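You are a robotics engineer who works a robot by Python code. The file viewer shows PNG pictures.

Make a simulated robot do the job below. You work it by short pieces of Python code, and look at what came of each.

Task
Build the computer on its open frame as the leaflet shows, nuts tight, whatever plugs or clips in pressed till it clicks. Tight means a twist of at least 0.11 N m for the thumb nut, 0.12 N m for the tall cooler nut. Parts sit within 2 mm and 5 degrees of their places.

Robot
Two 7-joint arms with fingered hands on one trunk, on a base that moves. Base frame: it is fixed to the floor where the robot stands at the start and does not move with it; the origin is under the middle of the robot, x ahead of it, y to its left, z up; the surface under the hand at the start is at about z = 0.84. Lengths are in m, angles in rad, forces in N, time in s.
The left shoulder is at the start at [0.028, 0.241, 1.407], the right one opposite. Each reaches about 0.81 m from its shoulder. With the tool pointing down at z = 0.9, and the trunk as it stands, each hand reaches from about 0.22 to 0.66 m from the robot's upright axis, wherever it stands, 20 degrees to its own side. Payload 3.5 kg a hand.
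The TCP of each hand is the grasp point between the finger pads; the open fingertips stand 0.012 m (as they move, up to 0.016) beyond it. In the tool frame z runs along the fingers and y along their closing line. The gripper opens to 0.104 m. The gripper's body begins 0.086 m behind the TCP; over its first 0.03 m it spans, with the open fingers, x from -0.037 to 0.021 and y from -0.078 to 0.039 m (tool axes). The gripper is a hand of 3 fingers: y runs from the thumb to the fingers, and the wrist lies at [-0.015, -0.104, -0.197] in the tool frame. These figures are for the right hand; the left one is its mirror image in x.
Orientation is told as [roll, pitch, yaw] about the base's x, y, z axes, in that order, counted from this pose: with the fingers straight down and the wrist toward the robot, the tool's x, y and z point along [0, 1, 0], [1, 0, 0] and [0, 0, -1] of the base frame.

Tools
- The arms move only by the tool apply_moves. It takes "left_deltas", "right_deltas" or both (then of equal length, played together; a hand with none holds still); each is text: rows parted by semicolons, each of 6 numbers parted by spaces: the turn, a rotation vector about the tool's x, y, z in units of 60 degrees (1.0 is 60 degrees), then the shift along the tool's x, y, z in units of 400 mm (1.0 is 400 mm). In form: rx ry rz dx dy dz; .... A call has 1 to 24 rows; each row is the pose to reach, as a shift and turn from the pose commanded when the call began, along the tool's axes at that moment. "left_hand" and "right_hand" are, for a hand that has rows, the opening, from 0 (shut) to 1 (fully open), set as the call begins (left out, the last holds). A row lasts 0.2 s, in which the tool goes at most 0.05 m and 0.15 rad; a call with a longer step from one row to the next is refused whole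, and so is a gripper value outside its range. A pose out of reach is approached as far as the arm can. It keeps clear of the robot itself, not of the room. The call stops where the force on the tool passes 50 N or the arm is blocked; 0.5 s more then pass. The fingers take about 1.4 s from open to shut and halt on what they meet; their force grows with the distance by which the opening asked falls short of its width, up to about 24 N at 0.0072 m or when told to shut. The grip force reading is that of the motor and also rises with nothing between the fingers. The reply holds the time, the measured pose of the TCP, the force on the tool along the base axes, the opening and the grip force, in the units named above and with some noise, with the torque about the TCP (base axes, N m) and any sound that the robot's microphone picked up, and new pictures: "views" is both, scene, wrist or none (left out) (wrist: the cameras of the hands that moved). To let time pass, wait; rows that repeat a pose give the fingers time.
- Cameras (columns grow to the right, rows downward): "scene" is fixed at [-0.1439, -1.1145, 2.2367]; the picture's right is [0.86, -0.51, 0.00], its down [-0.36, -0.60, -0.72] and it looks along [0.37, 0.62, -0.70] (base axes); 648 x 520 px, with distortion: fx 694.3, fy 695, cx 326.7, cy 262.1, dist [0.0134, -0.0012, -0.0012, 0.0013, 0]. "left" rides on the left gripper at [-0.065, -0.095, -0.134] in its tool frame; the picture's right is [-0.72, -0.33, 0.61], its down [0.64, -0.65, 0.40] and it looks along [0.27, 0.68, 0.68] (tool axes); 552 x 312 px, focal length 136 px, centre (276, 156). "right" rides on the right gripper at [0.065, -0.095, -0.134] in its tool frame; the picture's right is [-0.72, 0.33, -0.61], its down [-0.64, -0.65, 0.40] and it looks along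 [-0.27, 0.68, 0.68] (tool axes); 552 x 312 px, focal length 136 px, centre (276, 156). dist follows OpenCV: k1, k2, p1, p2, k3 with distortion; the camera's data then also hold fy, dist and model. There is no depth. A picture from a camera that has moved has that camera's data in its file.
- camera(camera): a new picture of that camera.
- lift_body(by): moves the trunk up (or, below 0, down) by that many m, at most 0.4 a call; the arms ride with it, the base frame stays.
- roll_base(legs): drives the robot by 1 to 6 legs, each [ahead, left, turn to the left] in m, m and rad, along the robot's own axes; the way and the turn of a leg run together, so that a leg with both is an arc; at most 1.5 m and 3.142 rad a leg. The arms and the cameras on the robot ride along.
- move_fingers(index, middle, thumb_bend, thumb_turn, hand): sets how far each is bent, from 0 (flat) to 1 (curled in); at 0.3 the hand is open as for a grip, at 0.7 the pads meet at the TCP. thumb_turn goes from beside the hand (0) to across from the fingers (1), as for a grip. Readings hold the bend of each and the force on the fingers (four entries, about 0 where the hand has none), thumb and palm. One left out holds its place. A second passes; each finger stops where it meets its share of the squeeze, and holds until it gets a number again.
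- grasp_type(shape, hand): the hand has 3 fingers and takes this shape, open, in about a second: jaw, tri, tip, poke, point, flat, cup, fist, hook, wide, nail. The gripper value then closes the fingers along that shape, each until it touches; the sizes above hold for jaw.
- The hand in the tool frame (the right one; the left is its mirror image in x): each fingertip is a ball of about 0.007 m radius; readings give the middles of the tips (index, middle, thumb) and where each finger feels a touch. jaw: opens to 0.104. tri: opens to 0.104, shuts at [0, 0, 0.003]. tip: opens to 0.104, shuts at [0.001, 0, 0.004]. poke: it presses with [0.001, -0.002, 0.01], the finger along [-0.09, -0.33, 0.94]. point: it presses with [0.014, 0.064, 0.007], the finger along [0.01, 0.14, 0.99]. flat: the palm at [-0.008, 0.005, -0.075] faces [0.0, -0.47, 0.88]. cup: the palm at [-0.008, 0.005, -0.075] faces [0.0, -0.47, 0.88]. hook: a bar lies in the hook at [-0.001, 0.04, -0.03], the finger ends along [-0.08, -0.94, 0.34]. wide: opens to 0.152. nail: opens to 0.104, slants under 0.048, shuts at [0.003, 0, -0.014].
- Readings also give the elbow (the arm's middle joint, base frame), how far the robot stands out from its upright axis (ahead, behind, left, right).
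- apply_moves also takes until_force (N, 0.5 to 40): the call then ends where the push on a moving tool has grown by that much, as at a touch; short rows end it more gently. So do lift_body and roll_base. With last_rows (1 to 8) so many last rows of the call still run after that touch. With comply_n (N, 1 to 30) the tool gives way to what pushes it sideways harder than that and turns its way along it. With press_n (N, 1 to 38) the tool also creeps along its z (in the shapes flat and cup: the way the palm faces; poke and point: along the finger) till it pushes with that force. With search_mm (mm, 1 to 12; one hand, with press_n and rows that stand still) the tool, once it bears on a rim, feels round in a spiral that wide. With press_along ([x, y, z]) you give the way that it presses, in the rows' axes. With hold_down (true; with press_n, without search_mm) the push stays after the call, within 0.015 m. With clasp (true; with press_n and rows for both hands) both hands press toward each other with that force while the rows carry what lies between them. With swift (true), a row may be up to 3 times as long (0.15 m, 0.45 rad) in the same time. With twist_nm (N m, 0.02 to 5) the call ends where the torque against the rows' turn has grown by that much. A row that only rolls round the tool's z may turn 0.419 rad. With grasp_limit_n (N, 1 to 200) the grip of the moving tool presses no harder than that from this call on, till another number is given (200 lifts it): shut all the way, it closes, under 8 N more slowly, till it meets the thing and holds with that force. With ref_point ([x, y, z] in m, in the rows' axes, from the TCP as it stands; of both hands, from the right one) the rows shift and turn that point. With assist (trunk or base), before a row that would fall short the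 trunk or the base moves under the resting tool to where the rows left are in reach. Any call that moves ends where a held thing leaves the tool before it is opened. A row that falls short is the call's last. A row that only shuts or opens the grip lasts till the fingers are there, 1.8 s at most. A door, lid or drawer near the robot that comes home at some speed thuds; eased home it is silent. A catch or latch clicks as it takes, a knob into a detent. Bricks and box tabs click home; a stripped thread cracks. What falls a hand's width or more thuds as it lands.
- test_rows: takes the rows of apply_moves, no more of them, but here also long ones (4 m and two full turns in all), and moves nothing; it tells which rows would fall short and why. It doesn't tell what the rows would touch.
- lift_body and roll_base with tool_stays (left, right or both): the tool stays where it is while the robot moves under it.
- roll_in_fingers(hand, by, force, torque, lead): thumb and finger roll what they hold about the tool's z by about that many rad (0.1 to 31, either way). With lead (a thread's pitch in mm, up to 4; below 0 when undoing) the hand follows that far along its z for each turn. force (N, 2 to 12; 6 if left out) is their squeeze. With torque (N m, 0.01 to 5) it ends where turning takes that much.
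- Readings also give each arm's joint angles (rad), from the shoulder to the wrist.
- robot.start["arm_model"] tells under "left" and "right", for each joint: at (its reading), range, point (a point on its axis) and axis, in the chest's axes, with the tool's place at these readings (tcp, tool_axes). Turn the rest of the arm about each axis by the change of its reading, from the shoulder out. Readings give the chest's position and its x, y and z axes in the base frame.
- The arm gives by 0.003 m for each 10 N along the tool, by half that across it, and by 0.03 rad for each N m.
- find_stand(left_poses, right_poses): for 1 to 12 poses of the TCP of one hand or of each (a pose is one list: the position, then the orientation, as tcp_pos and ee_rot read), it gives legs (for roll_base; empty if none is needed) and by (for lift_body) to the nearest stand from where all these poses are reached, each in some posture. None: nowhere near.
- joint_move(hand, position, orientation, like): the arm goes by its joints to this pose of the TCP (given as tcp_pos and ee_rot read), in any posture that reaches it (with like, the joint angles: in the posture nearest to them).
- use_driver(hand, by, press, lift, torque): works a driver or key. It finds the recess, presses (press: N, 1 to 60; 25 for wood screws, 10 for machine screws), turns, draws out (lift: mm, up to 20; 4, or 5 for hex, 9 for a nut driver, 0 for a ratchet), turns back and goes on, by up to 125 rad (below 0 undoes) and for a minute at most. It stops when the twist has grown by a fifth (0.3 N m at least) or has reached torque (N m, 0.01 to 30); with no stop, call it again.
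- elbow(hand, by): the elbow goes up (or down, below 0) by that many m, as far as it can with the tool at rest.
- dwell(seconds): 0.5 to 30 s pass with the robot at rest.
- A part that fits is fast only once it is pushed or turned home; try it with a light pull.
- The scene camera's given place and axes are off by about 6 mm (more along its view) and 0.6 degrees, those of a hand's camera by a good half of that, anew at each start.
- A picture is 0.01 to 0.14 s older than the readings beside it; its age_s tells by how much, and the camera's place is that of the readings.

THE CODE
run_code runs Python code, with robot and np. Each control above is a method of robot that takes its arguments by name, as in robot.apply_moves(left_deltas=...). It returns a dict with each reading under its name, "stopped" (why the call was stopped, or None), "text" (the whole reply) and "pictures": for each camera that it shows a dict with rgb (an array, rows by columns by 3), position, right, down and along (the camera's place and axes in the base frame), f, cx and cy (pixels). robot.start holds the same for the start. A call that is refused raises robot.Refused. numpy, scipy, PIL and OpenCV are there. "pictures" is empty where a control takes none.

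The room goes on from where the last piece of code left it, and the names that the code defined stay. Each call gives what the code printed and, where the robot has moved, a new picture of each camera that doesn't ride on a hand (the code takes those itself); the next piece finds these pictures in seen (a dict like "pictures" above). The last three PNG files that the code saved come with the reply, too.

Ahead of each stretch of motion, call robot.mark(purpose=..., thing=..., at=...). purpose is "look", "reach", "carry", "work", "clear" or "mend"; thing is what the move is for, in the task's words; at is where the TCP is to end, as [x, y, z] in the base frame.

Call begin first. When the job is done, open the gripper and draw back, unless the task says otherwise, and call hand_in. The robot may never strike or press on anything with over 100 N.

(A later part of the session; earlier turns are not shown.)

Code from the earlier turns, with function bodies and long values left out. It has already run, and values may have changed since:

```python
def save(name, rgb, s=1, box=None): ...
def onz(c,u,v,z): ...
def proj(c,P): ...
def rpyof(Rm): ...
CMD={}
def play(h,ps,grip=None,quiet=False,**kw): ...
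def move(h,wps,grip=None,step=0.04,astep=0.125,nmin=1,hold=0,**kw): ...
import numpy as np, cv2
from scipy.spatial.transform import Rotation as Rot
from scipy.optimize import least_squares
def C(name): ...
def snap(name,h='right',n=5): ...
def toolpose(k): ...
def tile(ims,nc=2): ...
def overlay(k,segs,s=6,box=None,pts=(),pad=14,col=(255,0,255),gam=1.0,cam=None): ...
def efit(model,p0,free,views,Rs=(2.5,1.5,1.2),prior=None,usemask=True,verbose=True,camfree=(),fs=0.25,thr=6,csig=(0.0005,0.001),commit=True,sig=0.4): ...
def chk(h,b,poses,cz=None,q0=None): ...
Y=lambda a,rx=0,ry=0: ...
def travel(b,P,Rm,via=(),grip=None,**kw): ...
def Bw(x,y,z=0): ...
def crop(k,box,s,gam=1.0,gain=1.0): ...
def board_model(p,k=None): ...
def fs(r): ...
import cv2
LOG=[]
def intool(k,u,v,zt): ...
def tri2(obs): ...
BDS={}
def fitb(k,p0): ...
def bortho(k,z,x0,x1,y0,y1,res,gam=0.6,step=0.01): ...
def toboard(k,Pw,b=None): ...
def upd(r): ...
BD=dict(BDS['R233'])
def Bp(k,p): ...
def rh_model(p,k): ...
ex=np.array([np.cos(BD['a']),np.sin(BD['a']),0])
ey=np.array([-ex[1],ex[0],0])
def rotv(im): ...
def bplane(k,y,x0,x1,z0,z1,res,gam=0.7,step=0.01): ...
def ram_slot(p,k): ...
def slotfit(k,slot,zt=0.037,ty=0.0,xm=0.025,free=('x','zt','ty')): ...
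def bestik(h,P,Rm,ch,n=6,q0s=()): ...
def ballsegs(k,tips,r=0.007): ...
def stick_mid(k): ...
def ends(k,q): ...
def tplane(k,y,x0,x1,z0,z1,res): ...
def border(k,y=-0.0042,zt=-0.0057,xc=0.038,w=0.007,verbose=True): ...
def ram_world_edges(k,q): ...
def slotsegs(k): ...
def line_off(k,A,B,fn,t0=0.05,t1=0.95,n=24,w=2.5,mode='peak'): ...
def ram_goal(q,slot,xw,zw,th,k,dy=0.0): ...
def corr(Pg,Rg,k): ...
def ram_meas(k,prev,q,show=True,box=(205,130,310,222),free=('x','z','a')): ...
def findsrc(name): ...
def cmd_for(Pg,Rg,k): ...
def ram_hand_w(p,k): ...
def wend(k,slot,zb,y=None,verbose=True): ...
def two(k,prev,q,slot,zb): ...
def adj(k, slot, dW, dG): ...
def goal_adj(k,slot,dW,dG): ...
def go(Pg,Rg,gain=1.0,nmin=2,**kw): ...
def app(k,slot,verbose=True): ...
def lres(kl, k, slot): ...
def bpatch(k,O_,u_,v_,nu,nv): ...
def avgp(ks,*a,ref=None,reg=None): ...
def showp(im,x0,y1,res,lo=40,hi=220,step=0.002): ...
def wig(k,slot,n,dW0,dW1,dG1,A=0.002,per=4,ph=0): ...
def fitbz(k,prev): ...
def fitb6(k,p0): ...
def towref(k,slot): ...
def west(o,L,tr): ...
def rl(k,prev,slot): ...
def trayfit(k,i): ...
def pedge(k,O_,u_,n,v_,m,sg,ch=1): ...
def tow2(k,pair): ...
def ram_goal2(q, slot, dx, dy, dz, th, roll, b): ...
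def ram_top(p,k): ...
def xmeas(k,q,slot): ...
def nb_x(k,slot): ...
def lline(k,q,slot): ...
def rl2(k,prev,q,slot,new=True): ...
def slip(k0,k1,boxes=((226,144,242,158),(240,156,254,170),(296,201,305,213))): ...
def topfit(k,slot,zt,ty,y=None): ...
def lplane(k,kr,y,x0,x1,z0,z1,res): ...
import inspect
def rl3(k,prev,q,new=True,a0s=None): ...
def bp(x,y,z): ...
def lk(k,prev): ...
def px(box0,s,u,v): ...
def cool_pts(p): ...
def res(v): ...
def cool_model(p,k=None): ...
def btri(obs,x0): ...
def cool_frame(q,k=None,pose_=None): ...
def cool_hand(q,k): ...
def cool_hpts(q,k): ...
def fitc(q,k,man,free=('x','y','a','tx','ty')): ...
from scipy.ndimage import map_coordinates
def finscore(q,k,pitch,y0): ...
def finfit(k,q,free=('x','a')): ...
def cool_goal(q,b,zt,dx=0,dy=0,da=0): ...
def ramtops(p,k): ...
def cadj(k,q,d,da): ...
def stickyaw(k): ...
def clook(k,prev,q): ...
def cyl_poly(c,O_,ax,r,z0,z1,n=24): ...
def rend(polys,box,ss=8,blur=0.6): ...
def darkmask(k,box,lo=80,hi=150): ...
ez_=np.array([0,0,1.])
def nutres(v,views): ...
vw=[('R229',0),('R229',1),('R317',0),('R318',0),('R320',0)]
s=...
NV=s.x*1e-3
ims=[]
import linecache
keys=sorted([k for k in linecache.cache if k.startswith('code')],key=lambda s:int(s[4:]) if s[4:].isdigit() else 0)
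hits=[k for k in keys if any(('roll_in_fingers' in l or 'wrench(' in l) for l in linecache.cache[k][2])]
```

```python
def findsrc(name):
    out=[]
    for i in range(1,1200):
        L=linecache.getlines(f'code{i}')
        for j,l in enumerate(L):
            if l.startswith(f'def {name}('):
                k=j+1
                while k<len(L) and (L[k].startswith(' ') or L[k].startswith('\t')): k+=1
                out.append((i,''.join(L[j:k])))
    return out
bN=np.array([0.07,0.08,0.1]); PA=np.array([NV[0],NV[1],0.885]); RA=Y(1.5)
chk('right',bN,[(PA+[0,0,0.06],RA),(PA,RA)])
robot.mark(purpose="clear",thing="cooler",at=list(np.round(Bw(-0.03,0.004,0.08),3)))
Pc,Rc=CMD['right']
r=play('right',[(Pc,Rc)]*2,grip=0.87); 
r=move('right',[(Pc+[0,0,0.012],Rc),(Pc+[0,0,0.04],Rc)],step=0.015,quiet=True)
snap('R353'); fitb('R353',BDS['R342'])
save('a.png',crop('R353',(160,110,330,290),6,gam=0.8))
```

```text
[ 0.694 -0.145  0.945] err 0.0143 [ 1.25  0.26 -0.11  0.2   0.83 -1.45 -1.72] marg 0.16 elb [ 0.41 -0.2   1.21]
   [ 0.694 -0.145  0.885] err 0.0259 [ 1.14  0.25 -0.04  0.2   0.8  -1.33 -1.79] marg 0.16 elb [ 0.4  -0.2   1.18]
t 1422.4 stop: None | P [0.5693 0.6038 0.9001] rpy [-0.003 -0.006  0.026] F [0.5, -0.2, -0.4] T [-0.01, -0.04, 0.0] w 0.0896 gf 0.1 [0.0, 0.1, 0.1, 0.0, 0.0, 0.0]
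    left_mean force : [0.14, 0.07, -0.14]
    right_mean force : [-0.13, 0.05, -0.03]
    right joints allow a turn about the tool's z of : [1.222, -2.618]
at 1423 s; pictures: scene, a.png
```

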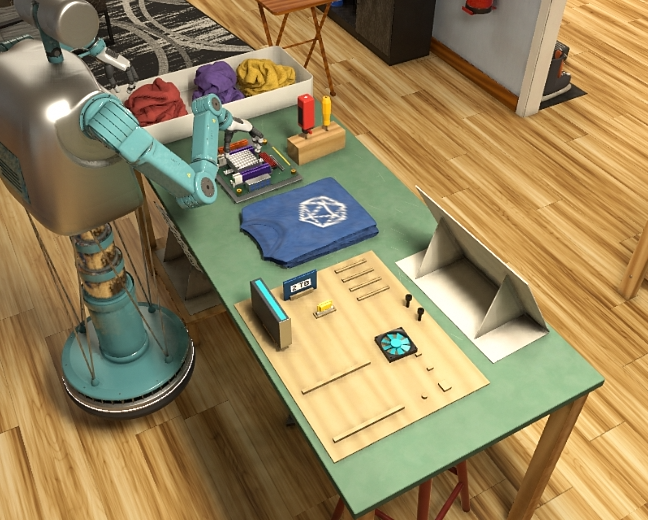

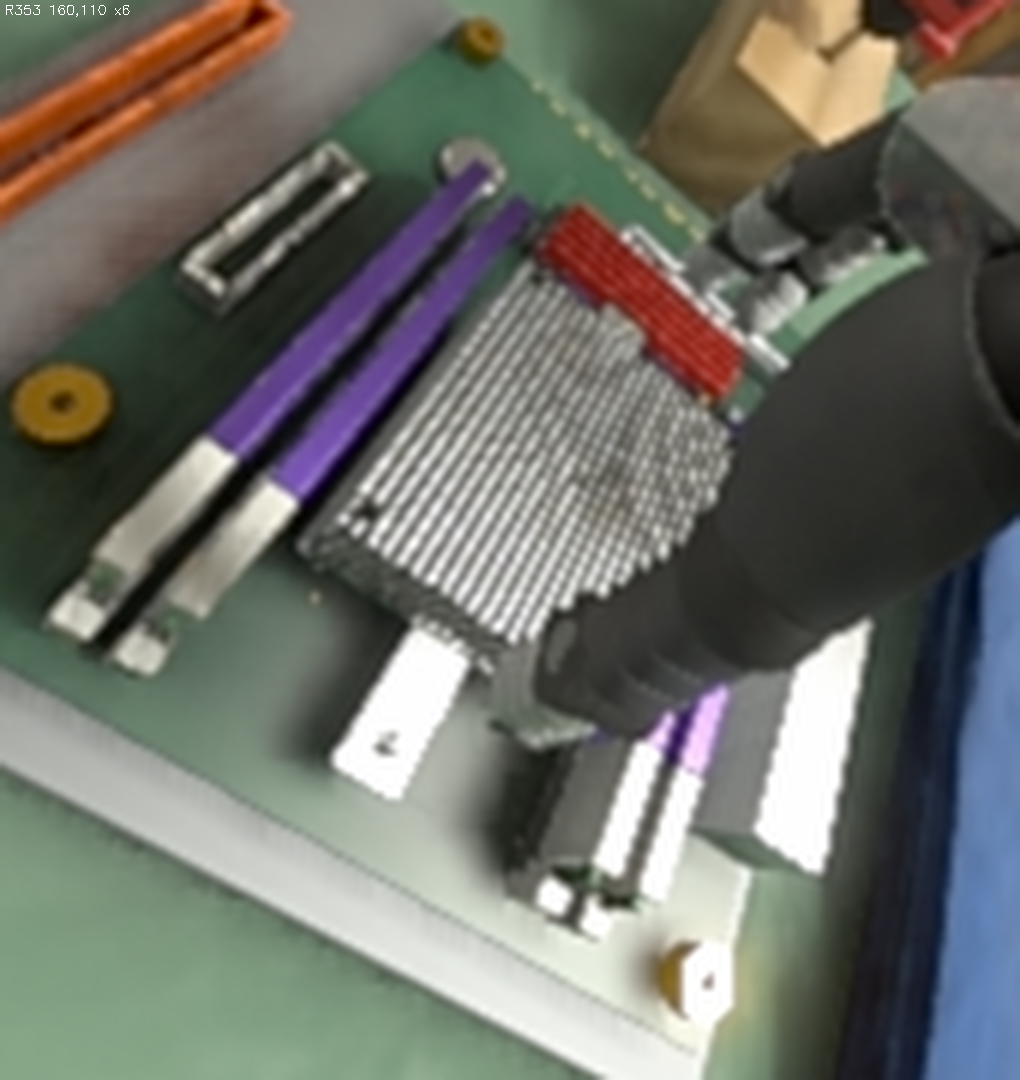

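```python
for b_ in [(0.06,0.12,0.1),(0.06,0.15,0.2)]:
    for ps in (0.6,0.9):
        print(b_,ps); chk('right',b_,[(PA+[0,0,0.06],Y(ps)),(PA,Y(ps))])
for nm,sx in (('near',-0.0918),('far',0.0322)):
    for b_ in [(0.05,0.62,0.22),(0.06,0.72,0.2)]:
        print(nm,b_); chk('right',b_,[(Bw(sx,0.004,0.06),Y(ps)) for ps in (0.7,1.4,2.1)])
```

```text
(0.06, 0.12, 0.1) 0.6
   [ 0.694 -0.145  0.945] err 0.0 [ 0.81  0.46 -0.27  1.03  0.86 -1.2  -0.56] marg 0.8 elb [ 0.34 -0.22  1.11]
   [ 0.694 -0.145  0.885] err 0.0 [ 0.8   0.41 -0.27  0.84  0.87 -1.05 -0.68] marg 0.81 elb [ 0.34 -0.21  1.1 ]
(0.06, 0.12, 0.1) 0.9
   [ 0.694 -0.145  0.945] err 0.0 [ 0.95  0.4  -0.18  0.75  0.93 -1.31 -1.02] marg 0.69 elb [ 0.36 -0.2   1.14]
   [ 0.694 -0.145  0.885] err 0.0 [ 1.    0.34 -0.17  0.43  0.95 -1.14 -1.23] marg 0.39 elb [ 0.37 -0.19  1.15]
(0.06, 0.15, 0.2) 0.6
   [ 0.694 -0.145  0.945] err 0.0 [ 0.67  0.62 -0.13  1.14  0.92 -1.24 -0.57] marg 0.77 elb [ 0.34 -0.21  1.11]
   [ 0.694 -0.145  0.885] err 0.0 [ 0.65  0.56 -0.14  0.97  0.93 -1.1  -0.69] marg 0.91 elb [ 0.34 -0.2   1.09]
(0.06, 0.15, 0.2) 0.9
   [ 0.694 -0.145  0.945] err 0.0 [ 0.81  0.56 -0.07  0.89  0.99 -1.37 -1.01] marg 0.64 elb [ 0.36 -0.2   1.12]
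   [ 0.694 -0.145  0.885] err 0.0 [ 0.82  0.51 -0.07  0.67  0.99 -1.23 -1.17] marg 0.64 elb [ 0.37 -0.18  1.12]
near (0.05, 0.62, 0.22)
   [0.508 0.601 0.923] err 0.0 [ 0.47  0.51 -0.71  1.95  0.48 -1.3   0.37] marg 0.56 elb [0.29 0.29 1.05]
   [0.508 0.601 0.923] err 0.0 [ 0.58  0.53 -0.67  1.72  1.07 -1.26 -0.51] marg 0.75 elb [0.32 0.29 1.07]
   [0.508 0.601 0.923] err 0.0 [ 0.78  0.4  -0.72  1.34  1.37 -1.57 -1.28] marg 0.44 elb [0.36 0.34 1.09]
near (0.06, 0.72, 0.2)
   [0.508 0.601 0.923] err 0.0 [ 0.31  0.78 -0.56  2.07  0.67 -1.17  0.27] marg 0.44 elb [0.26 0.31 1.08]
   [0.508 0.601 0.923] err 0.0 [ 0.44  0.76 -0.53  1.81  1.25 -1.24 -0.67] marg 0.71 elb [0.29 0.32 1.09]
   [0.508 0.601 0.923] err 0.0 [ 0.68  0.62 -0.64  1.47  1.48 -1.62 -1.38] marg 0.39 elb [0.34 0.37 1.1 ]
far (0.05, 0.62, 0.22)
   [0.632 0.604 0.923] err 0.0 [ 0.7   0.34 -0.61  1.4   0.61 -1.17  0.03] marg 0.74 elb [0.35 0.35 1.08]
   [0.632 0.604 0.923] err 0.0 [ 0.87  0.27 -0.53  1.    1.07 -1.3  -0.94] marg 0.67 elb [0.38 0.38 1.11]
   [0.632 0.604 0.923] err 0.0148 [ 1.23  0.04 -0.53  0.2   1.14 -1.51 -1.89] marg 0.16 elb [0.41 0.46 1.2 ]
far (0.06, 0.72, 0.2)
   [0.632 0.604 0.923] err 0.0 [ 0.58  0.52 -0.47  1.53  0.76 -1.18 -0.11] marg 0.83 elb [0.32 0.39 1.07]
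   [0.632 0.604 0.923] err 0.0 [ 0.77  0.45 -0.44  1.13  1.18 -1.39 -1.04] marg 0.62 elb [0.36 0.41 1.1 ]
   [0.632 0.604 0.923] err 0.0025 [ 1.22  0.19 -0.56  0.2   1.19 -1.64 -2.02] marg 0.16 elb [0.43 0.51 1.2 ]
at 1423 s; pictures: none, as the robot has not moved
```

```python
robot.mark(purpose="reach",thing="tall cooler nut",at=[0.694,-0.145,0.885])
bN=np.array([0.06,0.14,0.15]); RA=Y(0.6)
r=upd(robot.grasp_type(shape='tip',hand='right'))
r=travel(bN,np.r_[PA[:2],0.945],RA,grip=0.29)
r=move('right',[(PA+[0,0,0.022],RA)],step=0.02,until_force=5); fs(r)
def nutfit(k,xy,z0=0.8468,box=None,show='a.png'):
    u=proj(C(k),np.array([[xy[0],xy[1],z0+0.024]]))[0]; b_=(int(u[0])-20,int(u[1])-18,int(u[0])+20,int(u[1])+18)
    segs={}; O_=np.array([xy[0],xy[1],z0])
    for i_,pl in enumerate([cyl_poly(C(k),O_,ez_,0.004,0,0.03),cyl_poly(C(k),O_,ez_,0.008,0.03,0.04)]):
        W_=[onz(C(k),*u,0.86) for u in pl]
        for i2 in range(len(W_)): segs[(i_,i2)]=(W_[i2-1],W_[i2])
    if show: save(show,tile([overlay(k,segs,s=18,box=b_,pts=[O_+[0,0,0.04]],gam=0.55),crop(k,b_,18,gam=0.55)]))
    return b_
snap('R354'); print(nutfit('R354',PA),toolpose('R354')[0])
```

```text
base [0.0568, 0.1379, 0.142] stop None
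    right P [ 0.6875 -0.149   0.9462] rpy [0.003 0.001 0.595] F [-0.5, 0.0, -0.3] T [0.02, 0.01, 0.03] w 0.0306 gf 0.0 [0.0, 0.0, 0.0, 0.0, 0.0, 0.0]
t 1431.6 stop: None | P [ 0.6946 -0.1457  0.9063] rpy [0.003 0.002 0.595] F [0.7, -0.9, -0.4] T [0.0, -0.02, 0.0] w 0.0306 gf 0.0 [0.0, 0.0, 0.0, 0.1, 0.0, 0.1]
    right joints allow a turn about the tool's z of : [2.094, -0.524]
   tips [[0.0, 20.6, 3.9], [-9.4, -4.2, -46.5], [-0.1, -23.5, 3.3]] T [0.0, -0.02, 0.0] touch []
(234, 171, 274, 207) [ 0.6948 -0.1453  0.9067]
at 1432 s; pictures: scene, a.png
```

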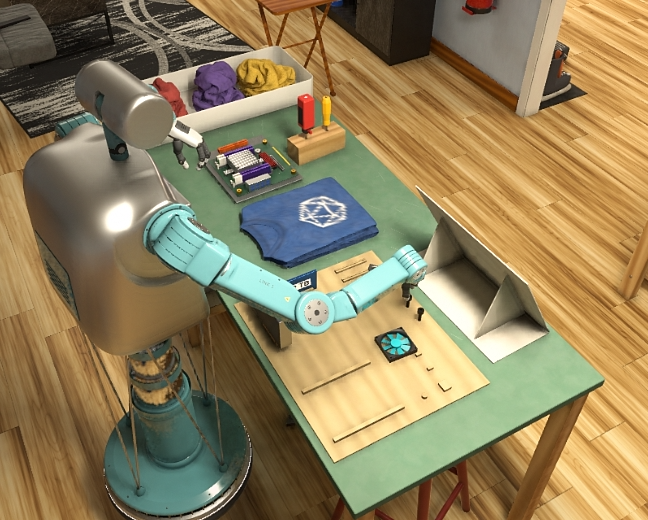

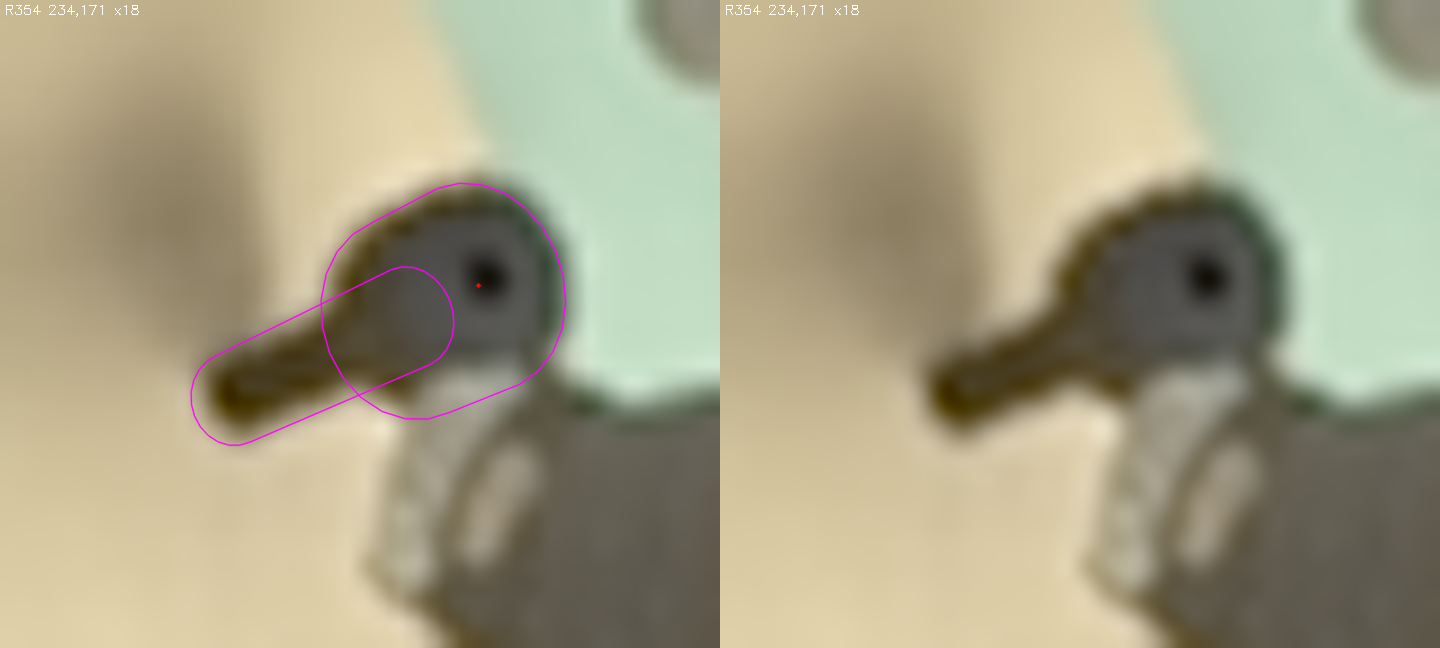

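```python
def holeuv(k,guess,rad=3):
    u=proj(C(k),np.array([guess]))[0]; im=np.asarray(C(k)['rgb'],np.float32).mean(-1); g=cv2.GaussianBlur(im,(0,0),0.8)
    xs=np.arange(-rad,rad+0.01,0.1); X_,Y_=np.meshgrid(u[0]+xs,u[1]+xs); c0=map_coordinates(g,[Y_,X_],order=3)
    rg=np.median([map_coordinates(g,[Y_+3*np.sin(t_),X_+3*np.cos(t_)],order=1) for t_ in np.arange(8)*np.pi/4],0)
    s_=c0-np.minimum(rg,70); i=np.unravel_index(s_.argmin(),s_.shape); return np.array([X_[i],Y_[i]])
def tnut(k,guess,z=None,new=True):
    if new: snap(k)
    u=holeuv(k,guess); p_=onz(C(k),u[0],u[1],guess[2]); P,Ra=toolpose(k); t=Ra.T@(p_-P)
    print(k,'nut top in tool',(t*1e3).round(1),'world',p_.round(4),'TCP',P.round(4),'err',((P-CMD['right'][0])*1e3).round(1)); return p_,t
print(tri2([(k,holeuv(k,[0.694,-0.1449,0.8868],4)) for k in ('R229','R317','R318','R320','R354')]))
pA,t=tnut('R354',[0.694,-0.1449,0.8868],new=False)
Pc,Rc=CMD['right']
Pq=Pc+Rc@np.array([t[0]-0.0006,t[1]+0.001,t[2]+0.0017])
r=move('right',[(Pq,Rc)],step=0.011,until_force=3,hold=1)
pA,t=tnut('R355',pA); nutfit('R355',pA)
```

```text
[ 0.6871 -0.1441  0.8974]
R354 nut top in tool [-0.8  5.8 19.9] world [ 0.7    -0.1426  0.8868] TCP [ 0.6948 -0.1453  0.9067] err [ 0.8 -0.4 -0.3]
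t 1433.0 stop: None | P [ 0.7002 -0.1409  0.8851] rpy [0.003 0.001 0.595] F [0.3, -0.7, -0.3] T [0.01, 0.02, -0.02] w 0.0306 gf 0.0 [0.0, 0.1, 0.0, 0.1, 0.1, 0.0]
    right joints allow a turn about the tool's z of : [2.094, -0.349]
R355 nut top in tool [ 3.1 -0.7 -1.3] world [ 0.6983 -0.1387  0.8868] TCP [ 0.7006 -0.1409  0.8854] err [0.1 1.2 0.1]
at 1433 s; pictures: scene, a.png
```

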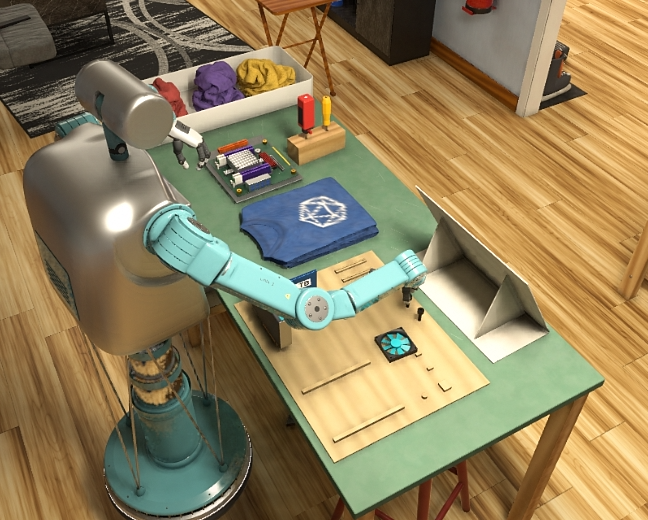

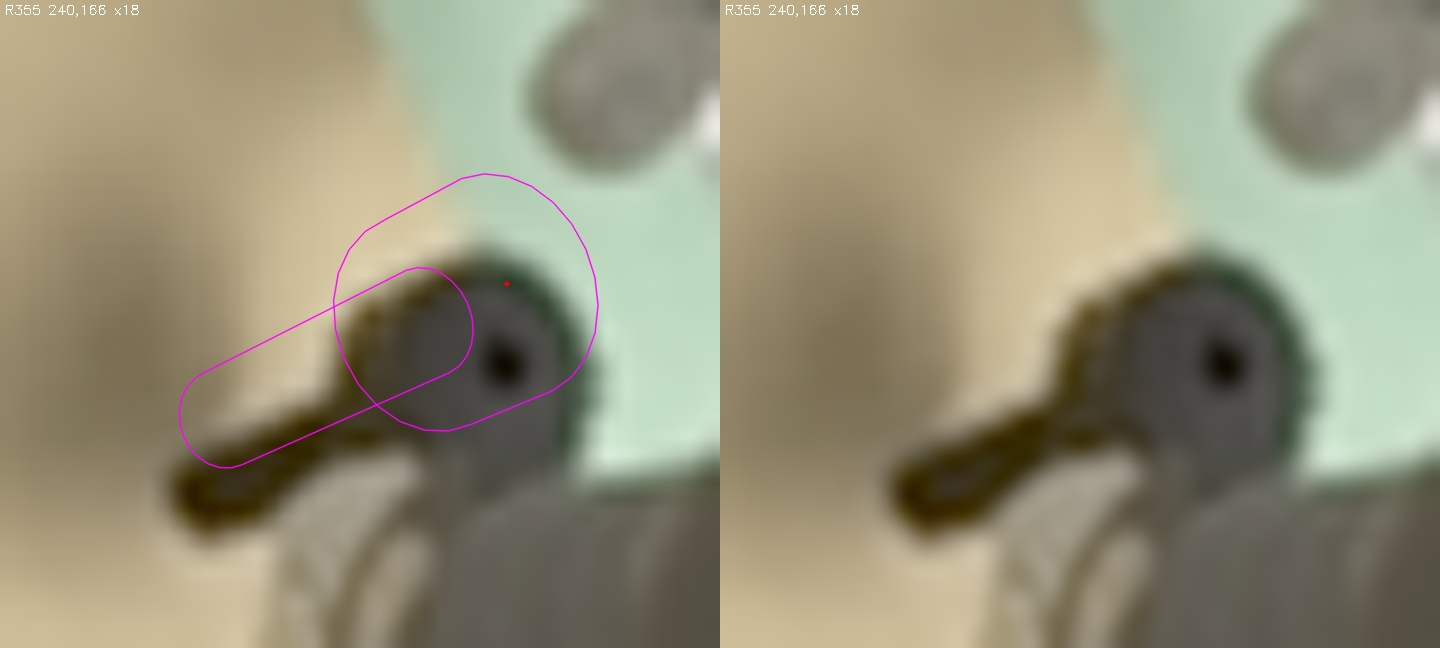

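```python
def holeuv(k,guess,rad=3):
    u=proj(C(k),np.array([guess]))[0]; im=np.asarray(C(k)['rgb'],np.float32).mean(-1); g=cv2.GaussianBlur(im,(0,0),0.6)
    xs=np.arange(-rad,rad+0.01,0.1); X_,Y_=np.meshgrid(u[0]+xs,u[1]+xs); c0=map_coordinates(g,[Y_,X_],order=3)
    rg=np.array([map_coordinates(g,[Y_+2.2*np.sin(t_),X_+2.2*np.cos(t_)],order=1) for t_ in np.arange(12)*np.pi/6])
    s_=c0-rg.min(0)+0.3*np.clip(rg.max(0)-rg.min(0)-15,0,None); i=np.unravel_index(s_.argmin(),s_.shape)
    m=(np.hypot(X_-X_[i],Y_-Y_[i])<1.0); j=np.unravel_index(np.where(m,c0,1e9).argmin(),c0.shape); return np.array([X_[j],Y_[j]])
ob=[(k,holeuv(k,[0.694,-0.1449,0.8868],3)) for k in ('R229','R317','R318','R320','R354','R355')]; print([(k,u.round(1)) for k,u in ob]); print(tri2(ob))
pA,t=tnut('R354',[0.694,-0.1449,0.8868],new=False); pA,t=tnut('R355',pA,new=False)
```

```text
[('R229', array([203.8, 129. ])), ('R317', array([280.3, 277.2])), ('R318', array([284.9, 291.1])), ('R320', array([247.7, 287.6])), ('R354', array([260.6, 185.9])), ('R355', array([267.5, 185.7]))]
[ 0.6947 -0.1448  0.8867]
R354 nut top in tool [ 0.4  0.6 19.9] world [ 0.6951 -0.1446  0.8868] TCP [ 0.6948 -0.1453  0.9067] err [-5.6 -3.1 21.3]
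R355 nut top in tool [ 0.7 -6.  -1.3] world [ 0.6952 -0.1437  0.8868] TCP [ 0.7006 -0.1409  0.8854] err [0.1 1.2 0.1]
at 1433 s; pictures: none, as the robot has not moved
```

```python
Pc,Rc=CMD['right']
r=play('right',[(Pc+Rc@np.array([0.0001,-0.005,0.0002]),Rc)]*2,quiet=True)
pA,t=tnut('R356',pA)
if abs(t[0]-0.0006)<0.001 and abs(t[1]+0.001)<0.0015:
    r=play('right',[CMD['right']]*3,grip=0,grasp_limit_n=7); fs(r)
    pA,t=tnut('R357',pA); nutfit('R357',pA)
```

```text
R356 nut top in tool [ 0.7 -1.4 -0.2] world [ 0.6939 -0.1442  0.8868] TCP [ 0.6954 -0.144   0.8866] err [-0.9  0.9  1.4]
t 1435.2 stop: None | P [ 0.695  -0.1436  0.8865] rpy [0.003 0.001 0.595] F [-0.5, 0.0, 1.3] T [0.01, 0.03, 0.02] w 0.0128 gf 7.0 [5.7, 0.0, 0.1, 0.1, 5.8, 0.0]
    left_mean force : [-0.09, -0.27, 0.14]
    right_mean force : [-0.18, -0.01, 0.09]
    right_touch : [[0.0005, 0.0076, 0.0036], None, [-0.0012, -0.0088, 0.0035]]
    right joints allow a turn about the tool's z of : [2.094, -0.349]
   tips [[0.5, 12.1, 4.5], [-8.7, -4.0, -53.2], [-0.2, -14.1, 3.2]] T [0.01, 0.03, 0.02] touch [[0.5, 7.6, 3.6], None, [-1.2, -8.8, 3.5]]
R357 nut top in tool [ 0.   1.2 -0.5] world [ 0.6965 -0.143   0.8868] TCP [ 0.6955 -0.1437  0.8863] err [-0.7  1.2  1.1]
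at 1435 s; pictures: scene, a.png
```

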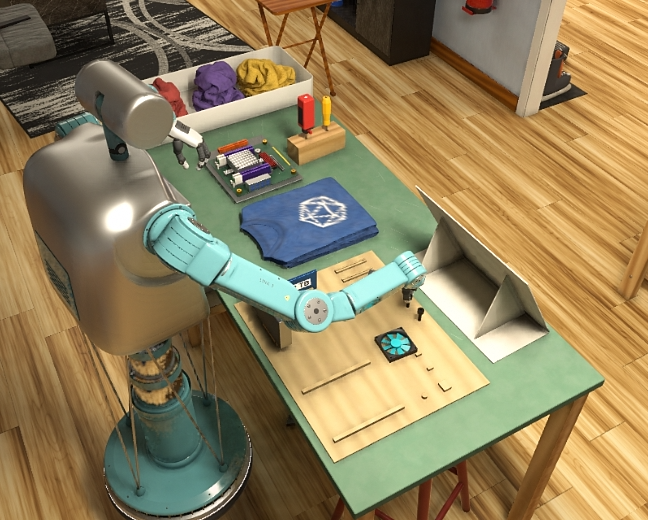

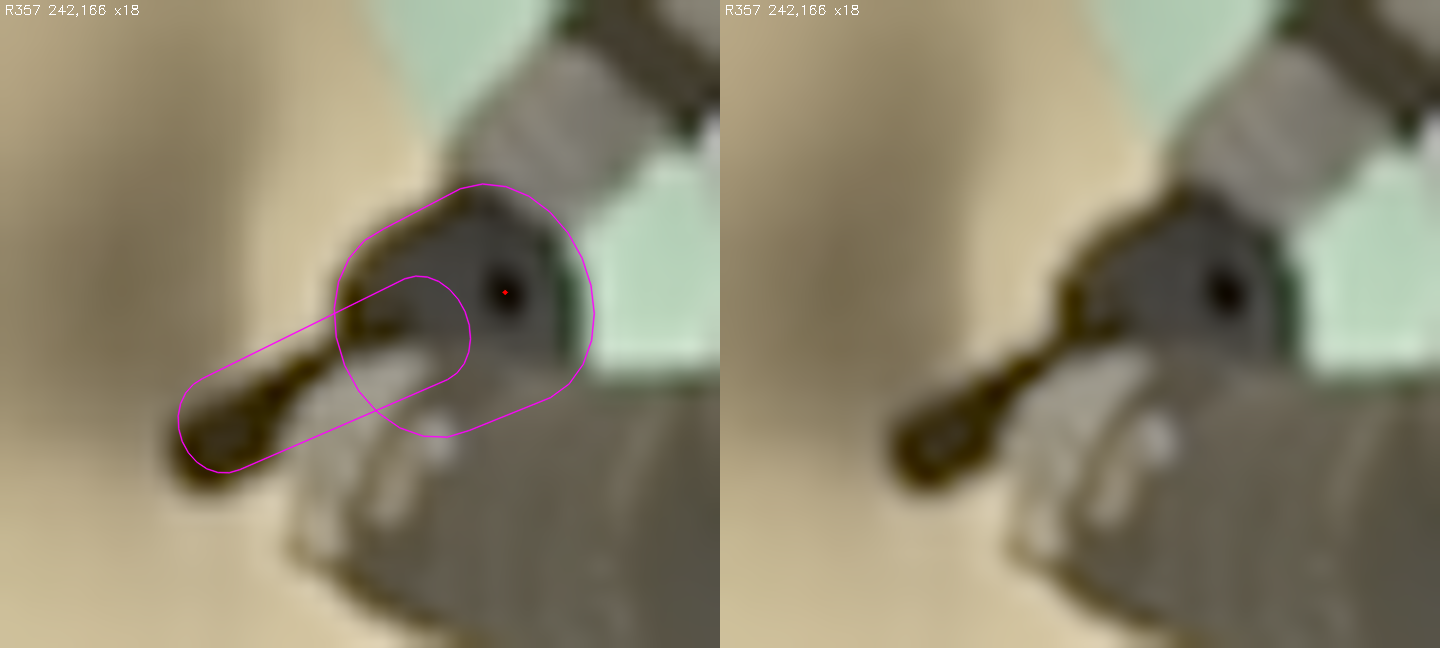

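```python
robot.mark(purpose="carry",thing="tall cooler nut",at=list(np.round(Bw(0.0322,0.004,0.06),3)))
Pc,Rc=CMD['right']
bF=np.array([0.06,0.68,0.2]); Ph=Bw(0.0322,0.004,0.1); Rh=Y(1.2)
r=travel(bF,Ph,Rh,via=[(Pc+[0,0,0.02],Rc),(Pc+[-0.02,0.02,0.07],Y(0.8))]); fs(r)
snap('R358'); fitb('R358',BDS['R342']); print({k:round(float(BDS['R358'][k]),4) for k in 'xya'})
save('a.png',tile([crop('R358',(170,120,310,260),6,gam=0.7),crop('R358',(242,166,282,202),20,gam=0.55)]))
```

```text
base [0.0668, 0.6761, 0.197] stop None
    right P [0.6355 0.5902 0.9629] rpy [ 0.002 -0.002  1.192] F [0.1, -0.4, -0.5] T [-0.01, -0.02, -0.01] w 0.0136 gf 6.9 [6.0, 0.0, 0.0, 0.0, 6.1, 0.1]
   tips [[0.5, 12.1, 4.5], [-8.2, -3.0, -59.1], [1.2, -14.7, 2.7]] T [-0.01, -0.02, -0.01] touch [[1.4, 8.1, 4.6], None, [0.3, -8.5, 2.8]]
{'x': 0.5993, 'y': 0.6, 'a': 0.0198}
at 1441 s; pictures: scene, a.png
```

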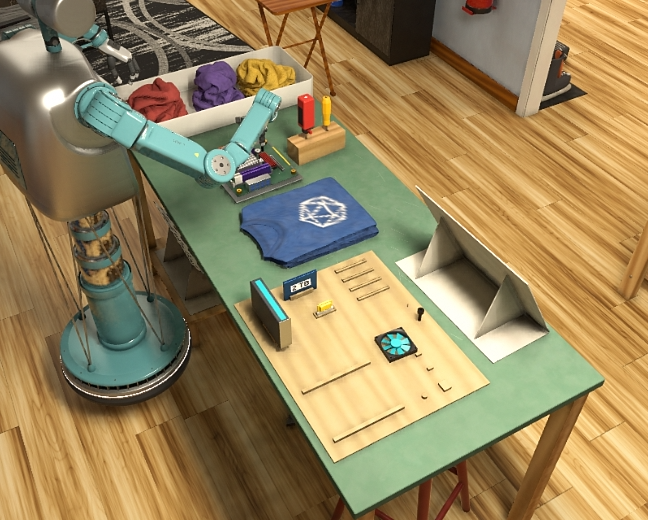

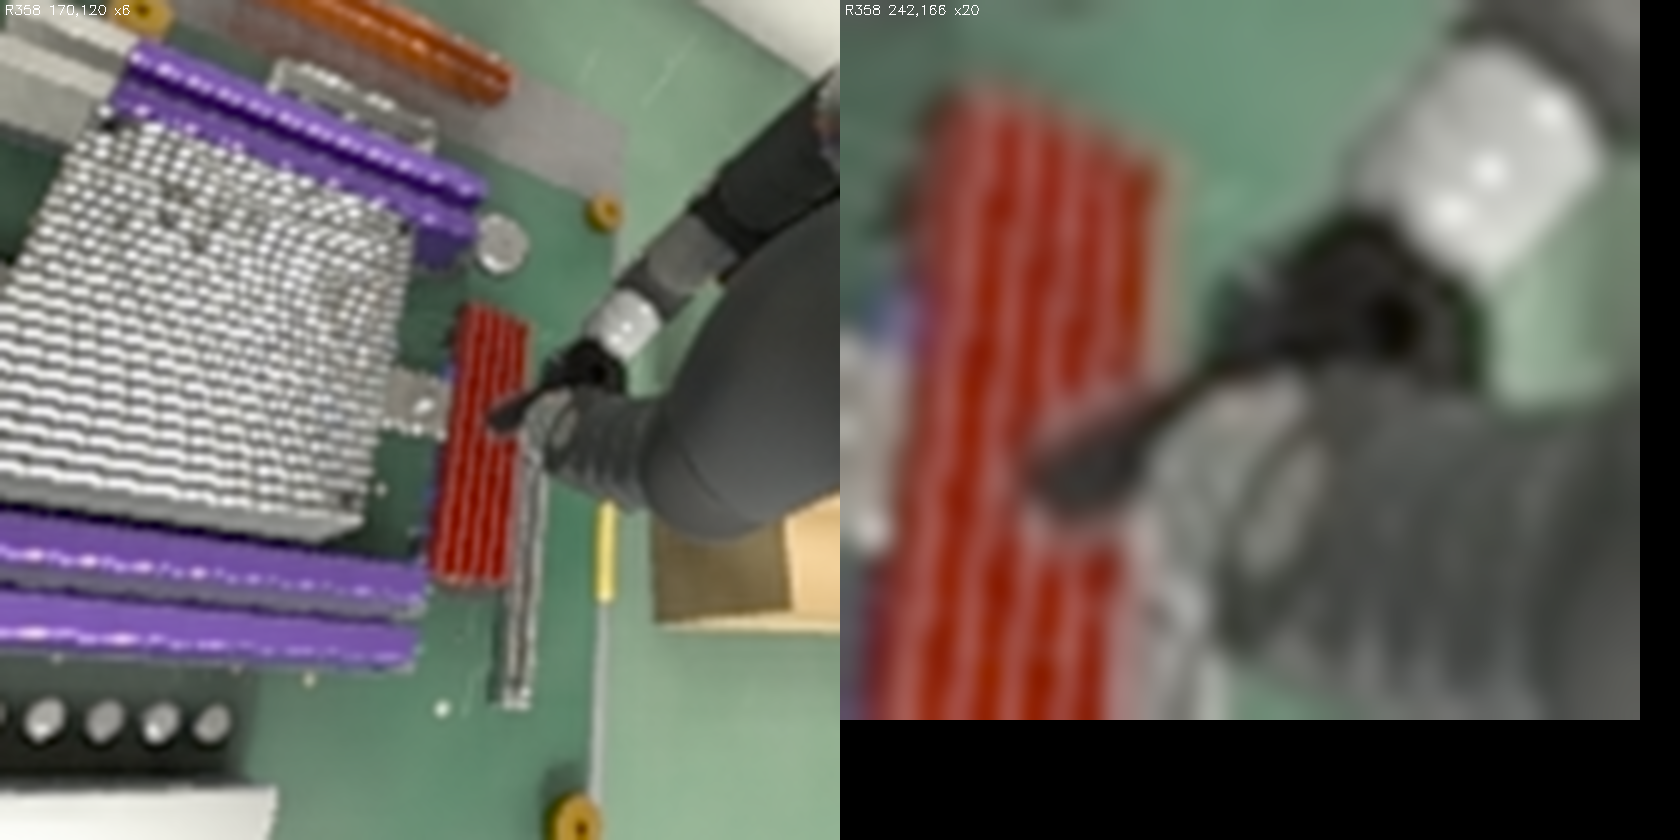

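```python
def footfit(k,zt,g=(0,0),ch=0,rs=0.0036,top=None,show=True):
    P,Ra=toolpose(k); c=C(k); im=np.asarray(c['rgb'],np.float32)[...,ch]
    if top is None:
        u=holeuv(k,P+Ra@np.array([0,0,zt]),2.5); top=intool(k,u,zt) if False else None
        o_=np.array(c['position']); d=onz(c,u[0],u[1],o_[2]-0.1)-o_; s_=(zt-(Ra.T@(o_-P))[2])/(Ra.T@d)[2]; top=Ra.T@(o_+s_*d-P)
    b_=(247,183,257,196); sub=im[b_[1]:b_[3],b_[0]:b_[2]]
    def model(v):
        F=np.array([v[0]*1e-3,v[1]*1e-3,zt+0.04]); ax=Ra@(top-F); ax/=np.linalg.norm(ax); return rend([cyl_poly(c,P+Ra@F,ax,rs,0,0.03)],b_,blur=0.65)
    X_,Y_=np.meshgrid(np.arange(b_[0],b_[2]),np.arange(b_[1],b_[3])); w=((X_-256.3)+(Y_-189)*0.35<0)
    def res(v):
        m=model(v); A_=np.c_[m[w],1-m[w]]; co=np.linalg.lstsq(A_,sub[w],rcond=None)[0]; return (A_@co-sub[w])/max(10,abs(co[1]-co[0]))
    s=least_squares(res,np.array(g)*1e3,jac=lambda v:np.stack([(res(v+0.2*e)-res(v-0.2*e))/0.4 for e in np.eye(2)],1),loss='soft_l1',f_scale=0.2,max_nfev=25)
    F=np.array([s.x[0]*1e-3,s.x[1]*1e-3,zt+0.04]); print(k,'top',(top*1e3).round(1),'foot',(F*1e3).round(1),'rms',s.fun.std().round(2)); return top,F
footfit('R356',-0.0002); footfit('R357',-0.0005); top,F=footfit('R358',-0.0005)
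S=[Bp('R358',(0.0322,0.004,z_)) for z_ in (0.0163,0.024)]; u=proj(C('R358'),np.array(S)); m=u.mean(0).astype(int)
save('a.png',tile([overlay('R358',{},s=22,box=(m[0]-15,m[1]-15,m[0]+15,m[1]+15),pts=S,gam=1.0),bortho('R358',0.0163,0.015,0.048,-0.012,0.02,0.00005,gam=1.0)]))
```

```text
R356 top [ 0.7 -1.5 -0.2] foot [ 0.4 -0.8 39.8] rms 0.3
R357 top [ 0.   1.1 -0.5] foot [-0.1 -1.2 39.5] rms 0.31
R358 top [ 0.6  0.8 -0.5] foot [ 0.4 -0.3 39.5] rms 0.11
at 1441 s; pictures: a.png
```

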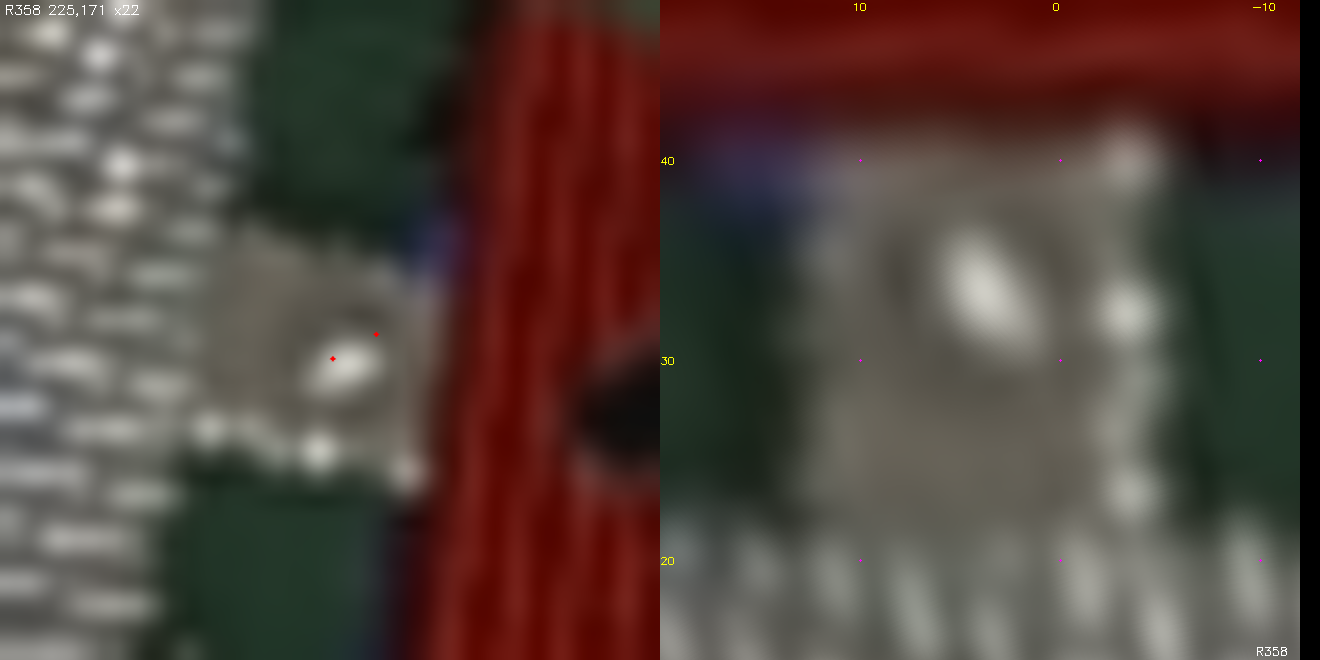

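```python
def nut_goal(top,F,target,psi,frac=1.0):
    ax=(F-top)/np.linalg.norm(F-top); rv=np.cross(ax,[0,0,1.])*frac   # tool-frame turn that takes the nut's axis to tool z
    Rm=Y(psi)@Rot.from_rotvec(rv).as_matrix(); return target-Rm@F,Rm
FB=np.array([-0.0003,0.0007,0])
Pg,Rg=nut_goal(top,F-FB,Bp('R358',(0.0322,0.004,0.029)),1.2); print(Pg,rpyof(Rg),Rg@((F-FB-top)/0.04))
r=move('right',[(Pg+[0,0,0.012],Rg),(Pg,Rg)],step=0.012,until_force=3,hold=1)
def nlook(k,prev,sx,zt=-0.0005,g=(0,0)):
    snap(k); BDS[k]=efit(board_model,dict(BD,**dict(BDS[prev],a=0.0195)),['x','y'],[k],thr=4,Rs=(3,2,1.2),verbose=False)
    top,F=footfit(k,zt,g); P,Ra=toolpose(k); Fb=toboard(k,P+Ra@(F-FB)); Tb=toboard(k,P+Ra@top)
    print('board',{n:round(float(BDS[k][n]),4) for n in 'xya'},'foot',(Fb*1e3).round(1),'top',(Tb*1e3).round(1),'tcp',(toboard(k,P)*1e3).round(1))
    S=[Bp(k,(sx,0.004,z_)) for z_ in (0.0163,0.024)]+[P+Ra@(F-FB)]
    save('a.png',tile([overlay(k,{},s=20,box=(238,168,278,204),pts=S,gam=0.7),bortho(k,0.0163,sx-0.017,sx+0.019,-0.014,0.022,0.00005,gam=0.8)]))
    return top,F,Fb
top,F,Fb=nlook('R359','R358',0.0322)
```

```text
[0.6316 0.6037 0.9317] [-0.0033 -0.0456  1.2001] [-0.    -0.    -1.001]
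t 1442.6 stop: None | P [0.6311 0.6013 0.9311] rpy [-0.002 -0.043  1.199] F [-0.2, 0.8, 0.3] T [-0.03, -0.01, 0.01] w 0.0136 gf 7.0 [6.1, 0.1, 0.1, 0.1, 6.1, 0.0]
    right_touch : [[0.0015, 0.0084, 0.0028], None, [-0.0009, -0.0094, 0.0032]]
    right joints allow a turn about the tool's z of : [3.142, -1.047]
R359 top [ 0.4  0.8 -0.5] foot [-0.   0.6 39.5] rms 0.59
board {'x': 0.5994, 'y': 0.5987, 'a': 0.0195} foot [32.7  3.3 28.6] top [32.2  2.7 68.6] tcp [32.2  1.8 68.1]
at 1443 s; pictures: scene, a.png
```

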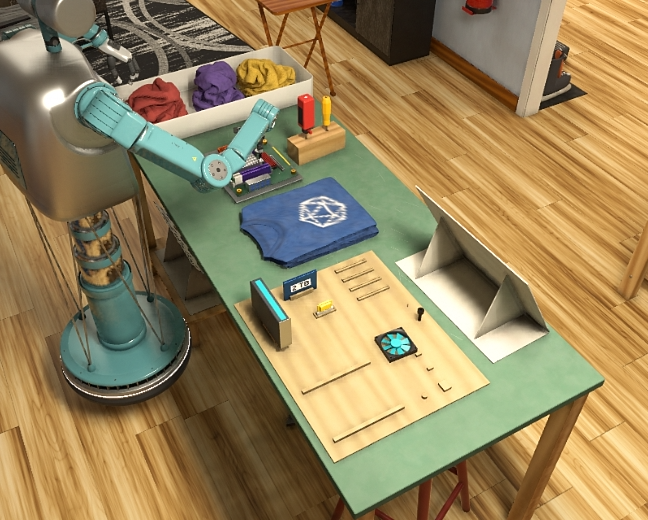

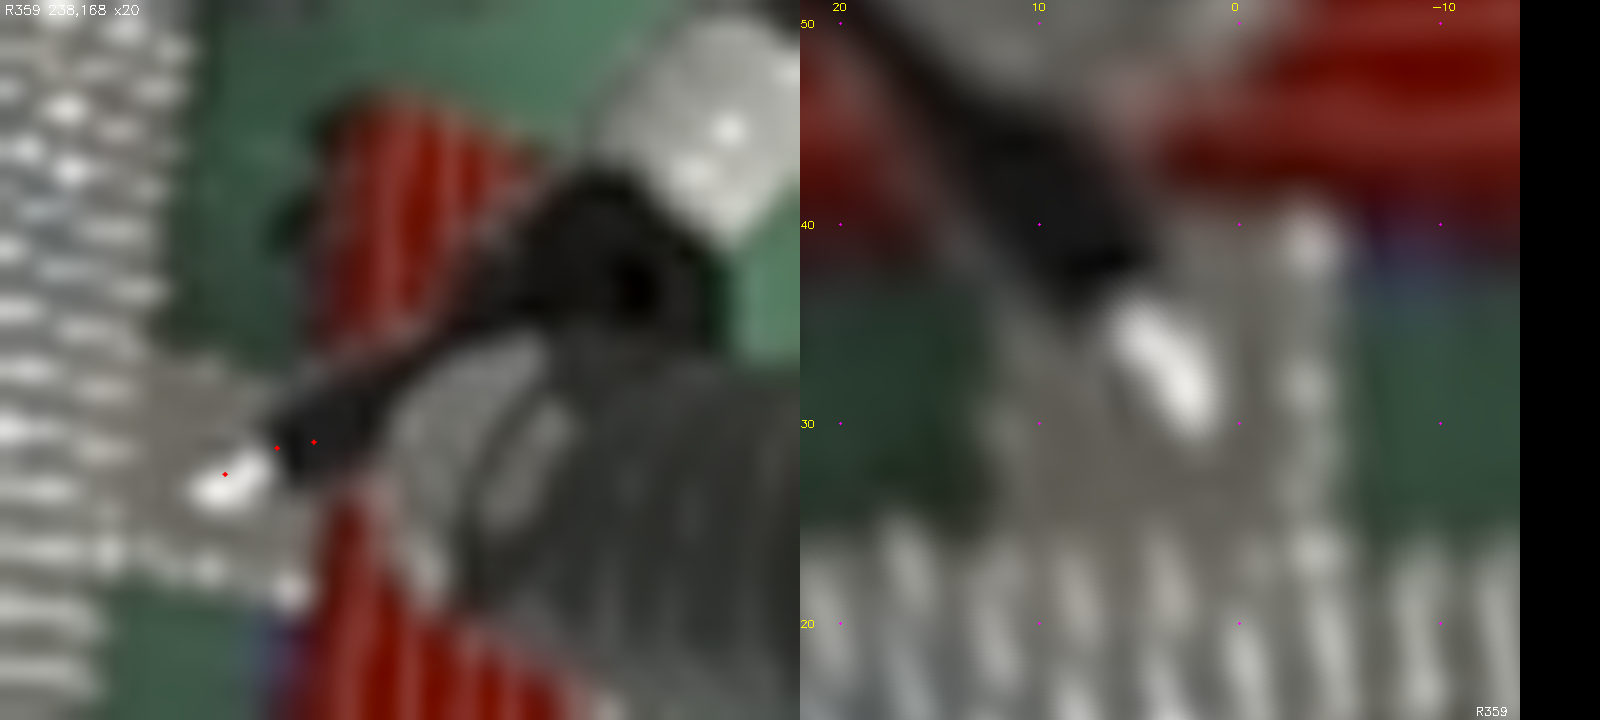

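```python
Pc,Rc=CMD['right']; Pq=Pc+ey*0.0009+ex*0.0001
r=play('right',[(Pq+[0,0,-0.001],Rc),(Pq+[0,0,-0.0025],Rc),(Pq+[0,0,-0.0025],Rc)],quiet=True)
top,F,Fb=nlook('R360','R359',0.0322); P,Ra=toolpose('R360'); print('rigid foot',(toboard('R360',P+Ra@np.array([0.0007,-0.001,0.0395]))*1e3).round(1))
```

```text
R360 top [ 0.4  0.7 -0.5] foot [-0.5  1.2 39.5] rms 0.55
board {'x': 0.6001, 'y': 0.5994, 'a': 0.0195} foot [33.   5.  25.7] top [31.9  4.  65.7] tcp [32.   3.2 65.2]
rigid foot [31.6  4.  25.6]
at 1443 s; pictures: scene, a.png
```

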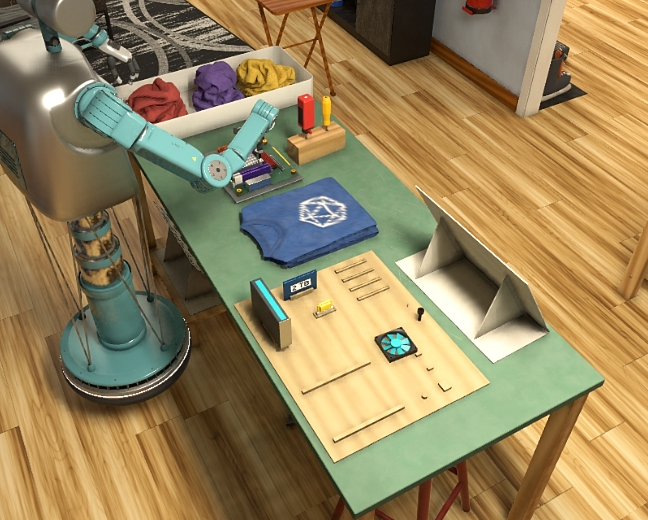

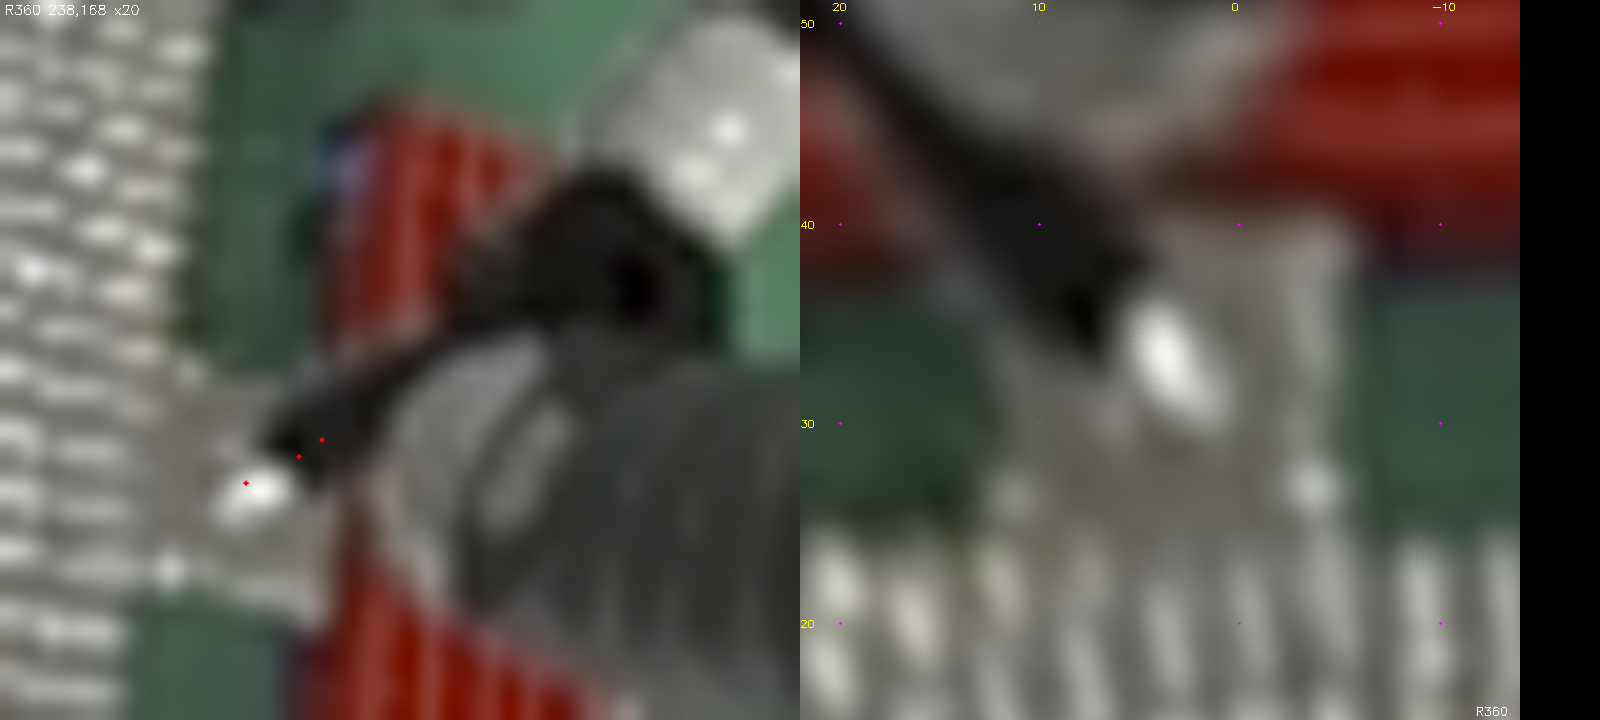

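```python
Pc,Rc=CMD['right']; Pq=Pc-ey*0.0002
r=play('right',[(Pq+[0,0,-z_],Rc) for z_ in (0.001,0.002,0.003,0.0045,0.006,0.0075,0.009,0.0105)],until_force=2.6); fs(r)
top,F,Fb=nlook('R361','R360',0.0322); P,Ra=toolpose('R361'); print('rigid foot',(toboard('R361',P+Ra@np.array([0.0007,-0.001,0.0395]))*1e3).round(1))
```

```text
t 1445.4 stop: None | P [0.632  0.6035 0.9199] rpy [-0.005 -0.042  1.196] F [0.4, 1.2, 1.0] T [0.07, -0.02, -0.02] w 0.0136 gf 7.6 [6.8, 0.0, 0.0, 0.0, 5.7, 0.0]
    right_touch : [[0.0008, 0.009, 0.0038], None, [-0.0003, -0.0081, 0.003]]
    right joints allow a turn about the tool's z of : [3.142, -1.047]
   tips [[0.5, 12.1, 4.5], [-8.2, -3.0, -59.1], [1.2, -14.7, 2.7]] T [0.07, -0.02, -0.02] touch [[0.8, 9.0, 3.8], None, [-0.3, -8.1, 3.0]]
R361 top [ 0.2  1.5 -0.5] foot [ 0.2 -0.  39.5] rms 0.37
board {'x': 0.5995, 'y': 0.5994, 'a': 0.0195} foot [32.9  4.3 17.3] top [33.2  4.7 57.3] tcp [32.8  3.3 56.8]
rigid foot [32.6  4.1 17.3]
at 1445 s; pictures: scene, a.png
```

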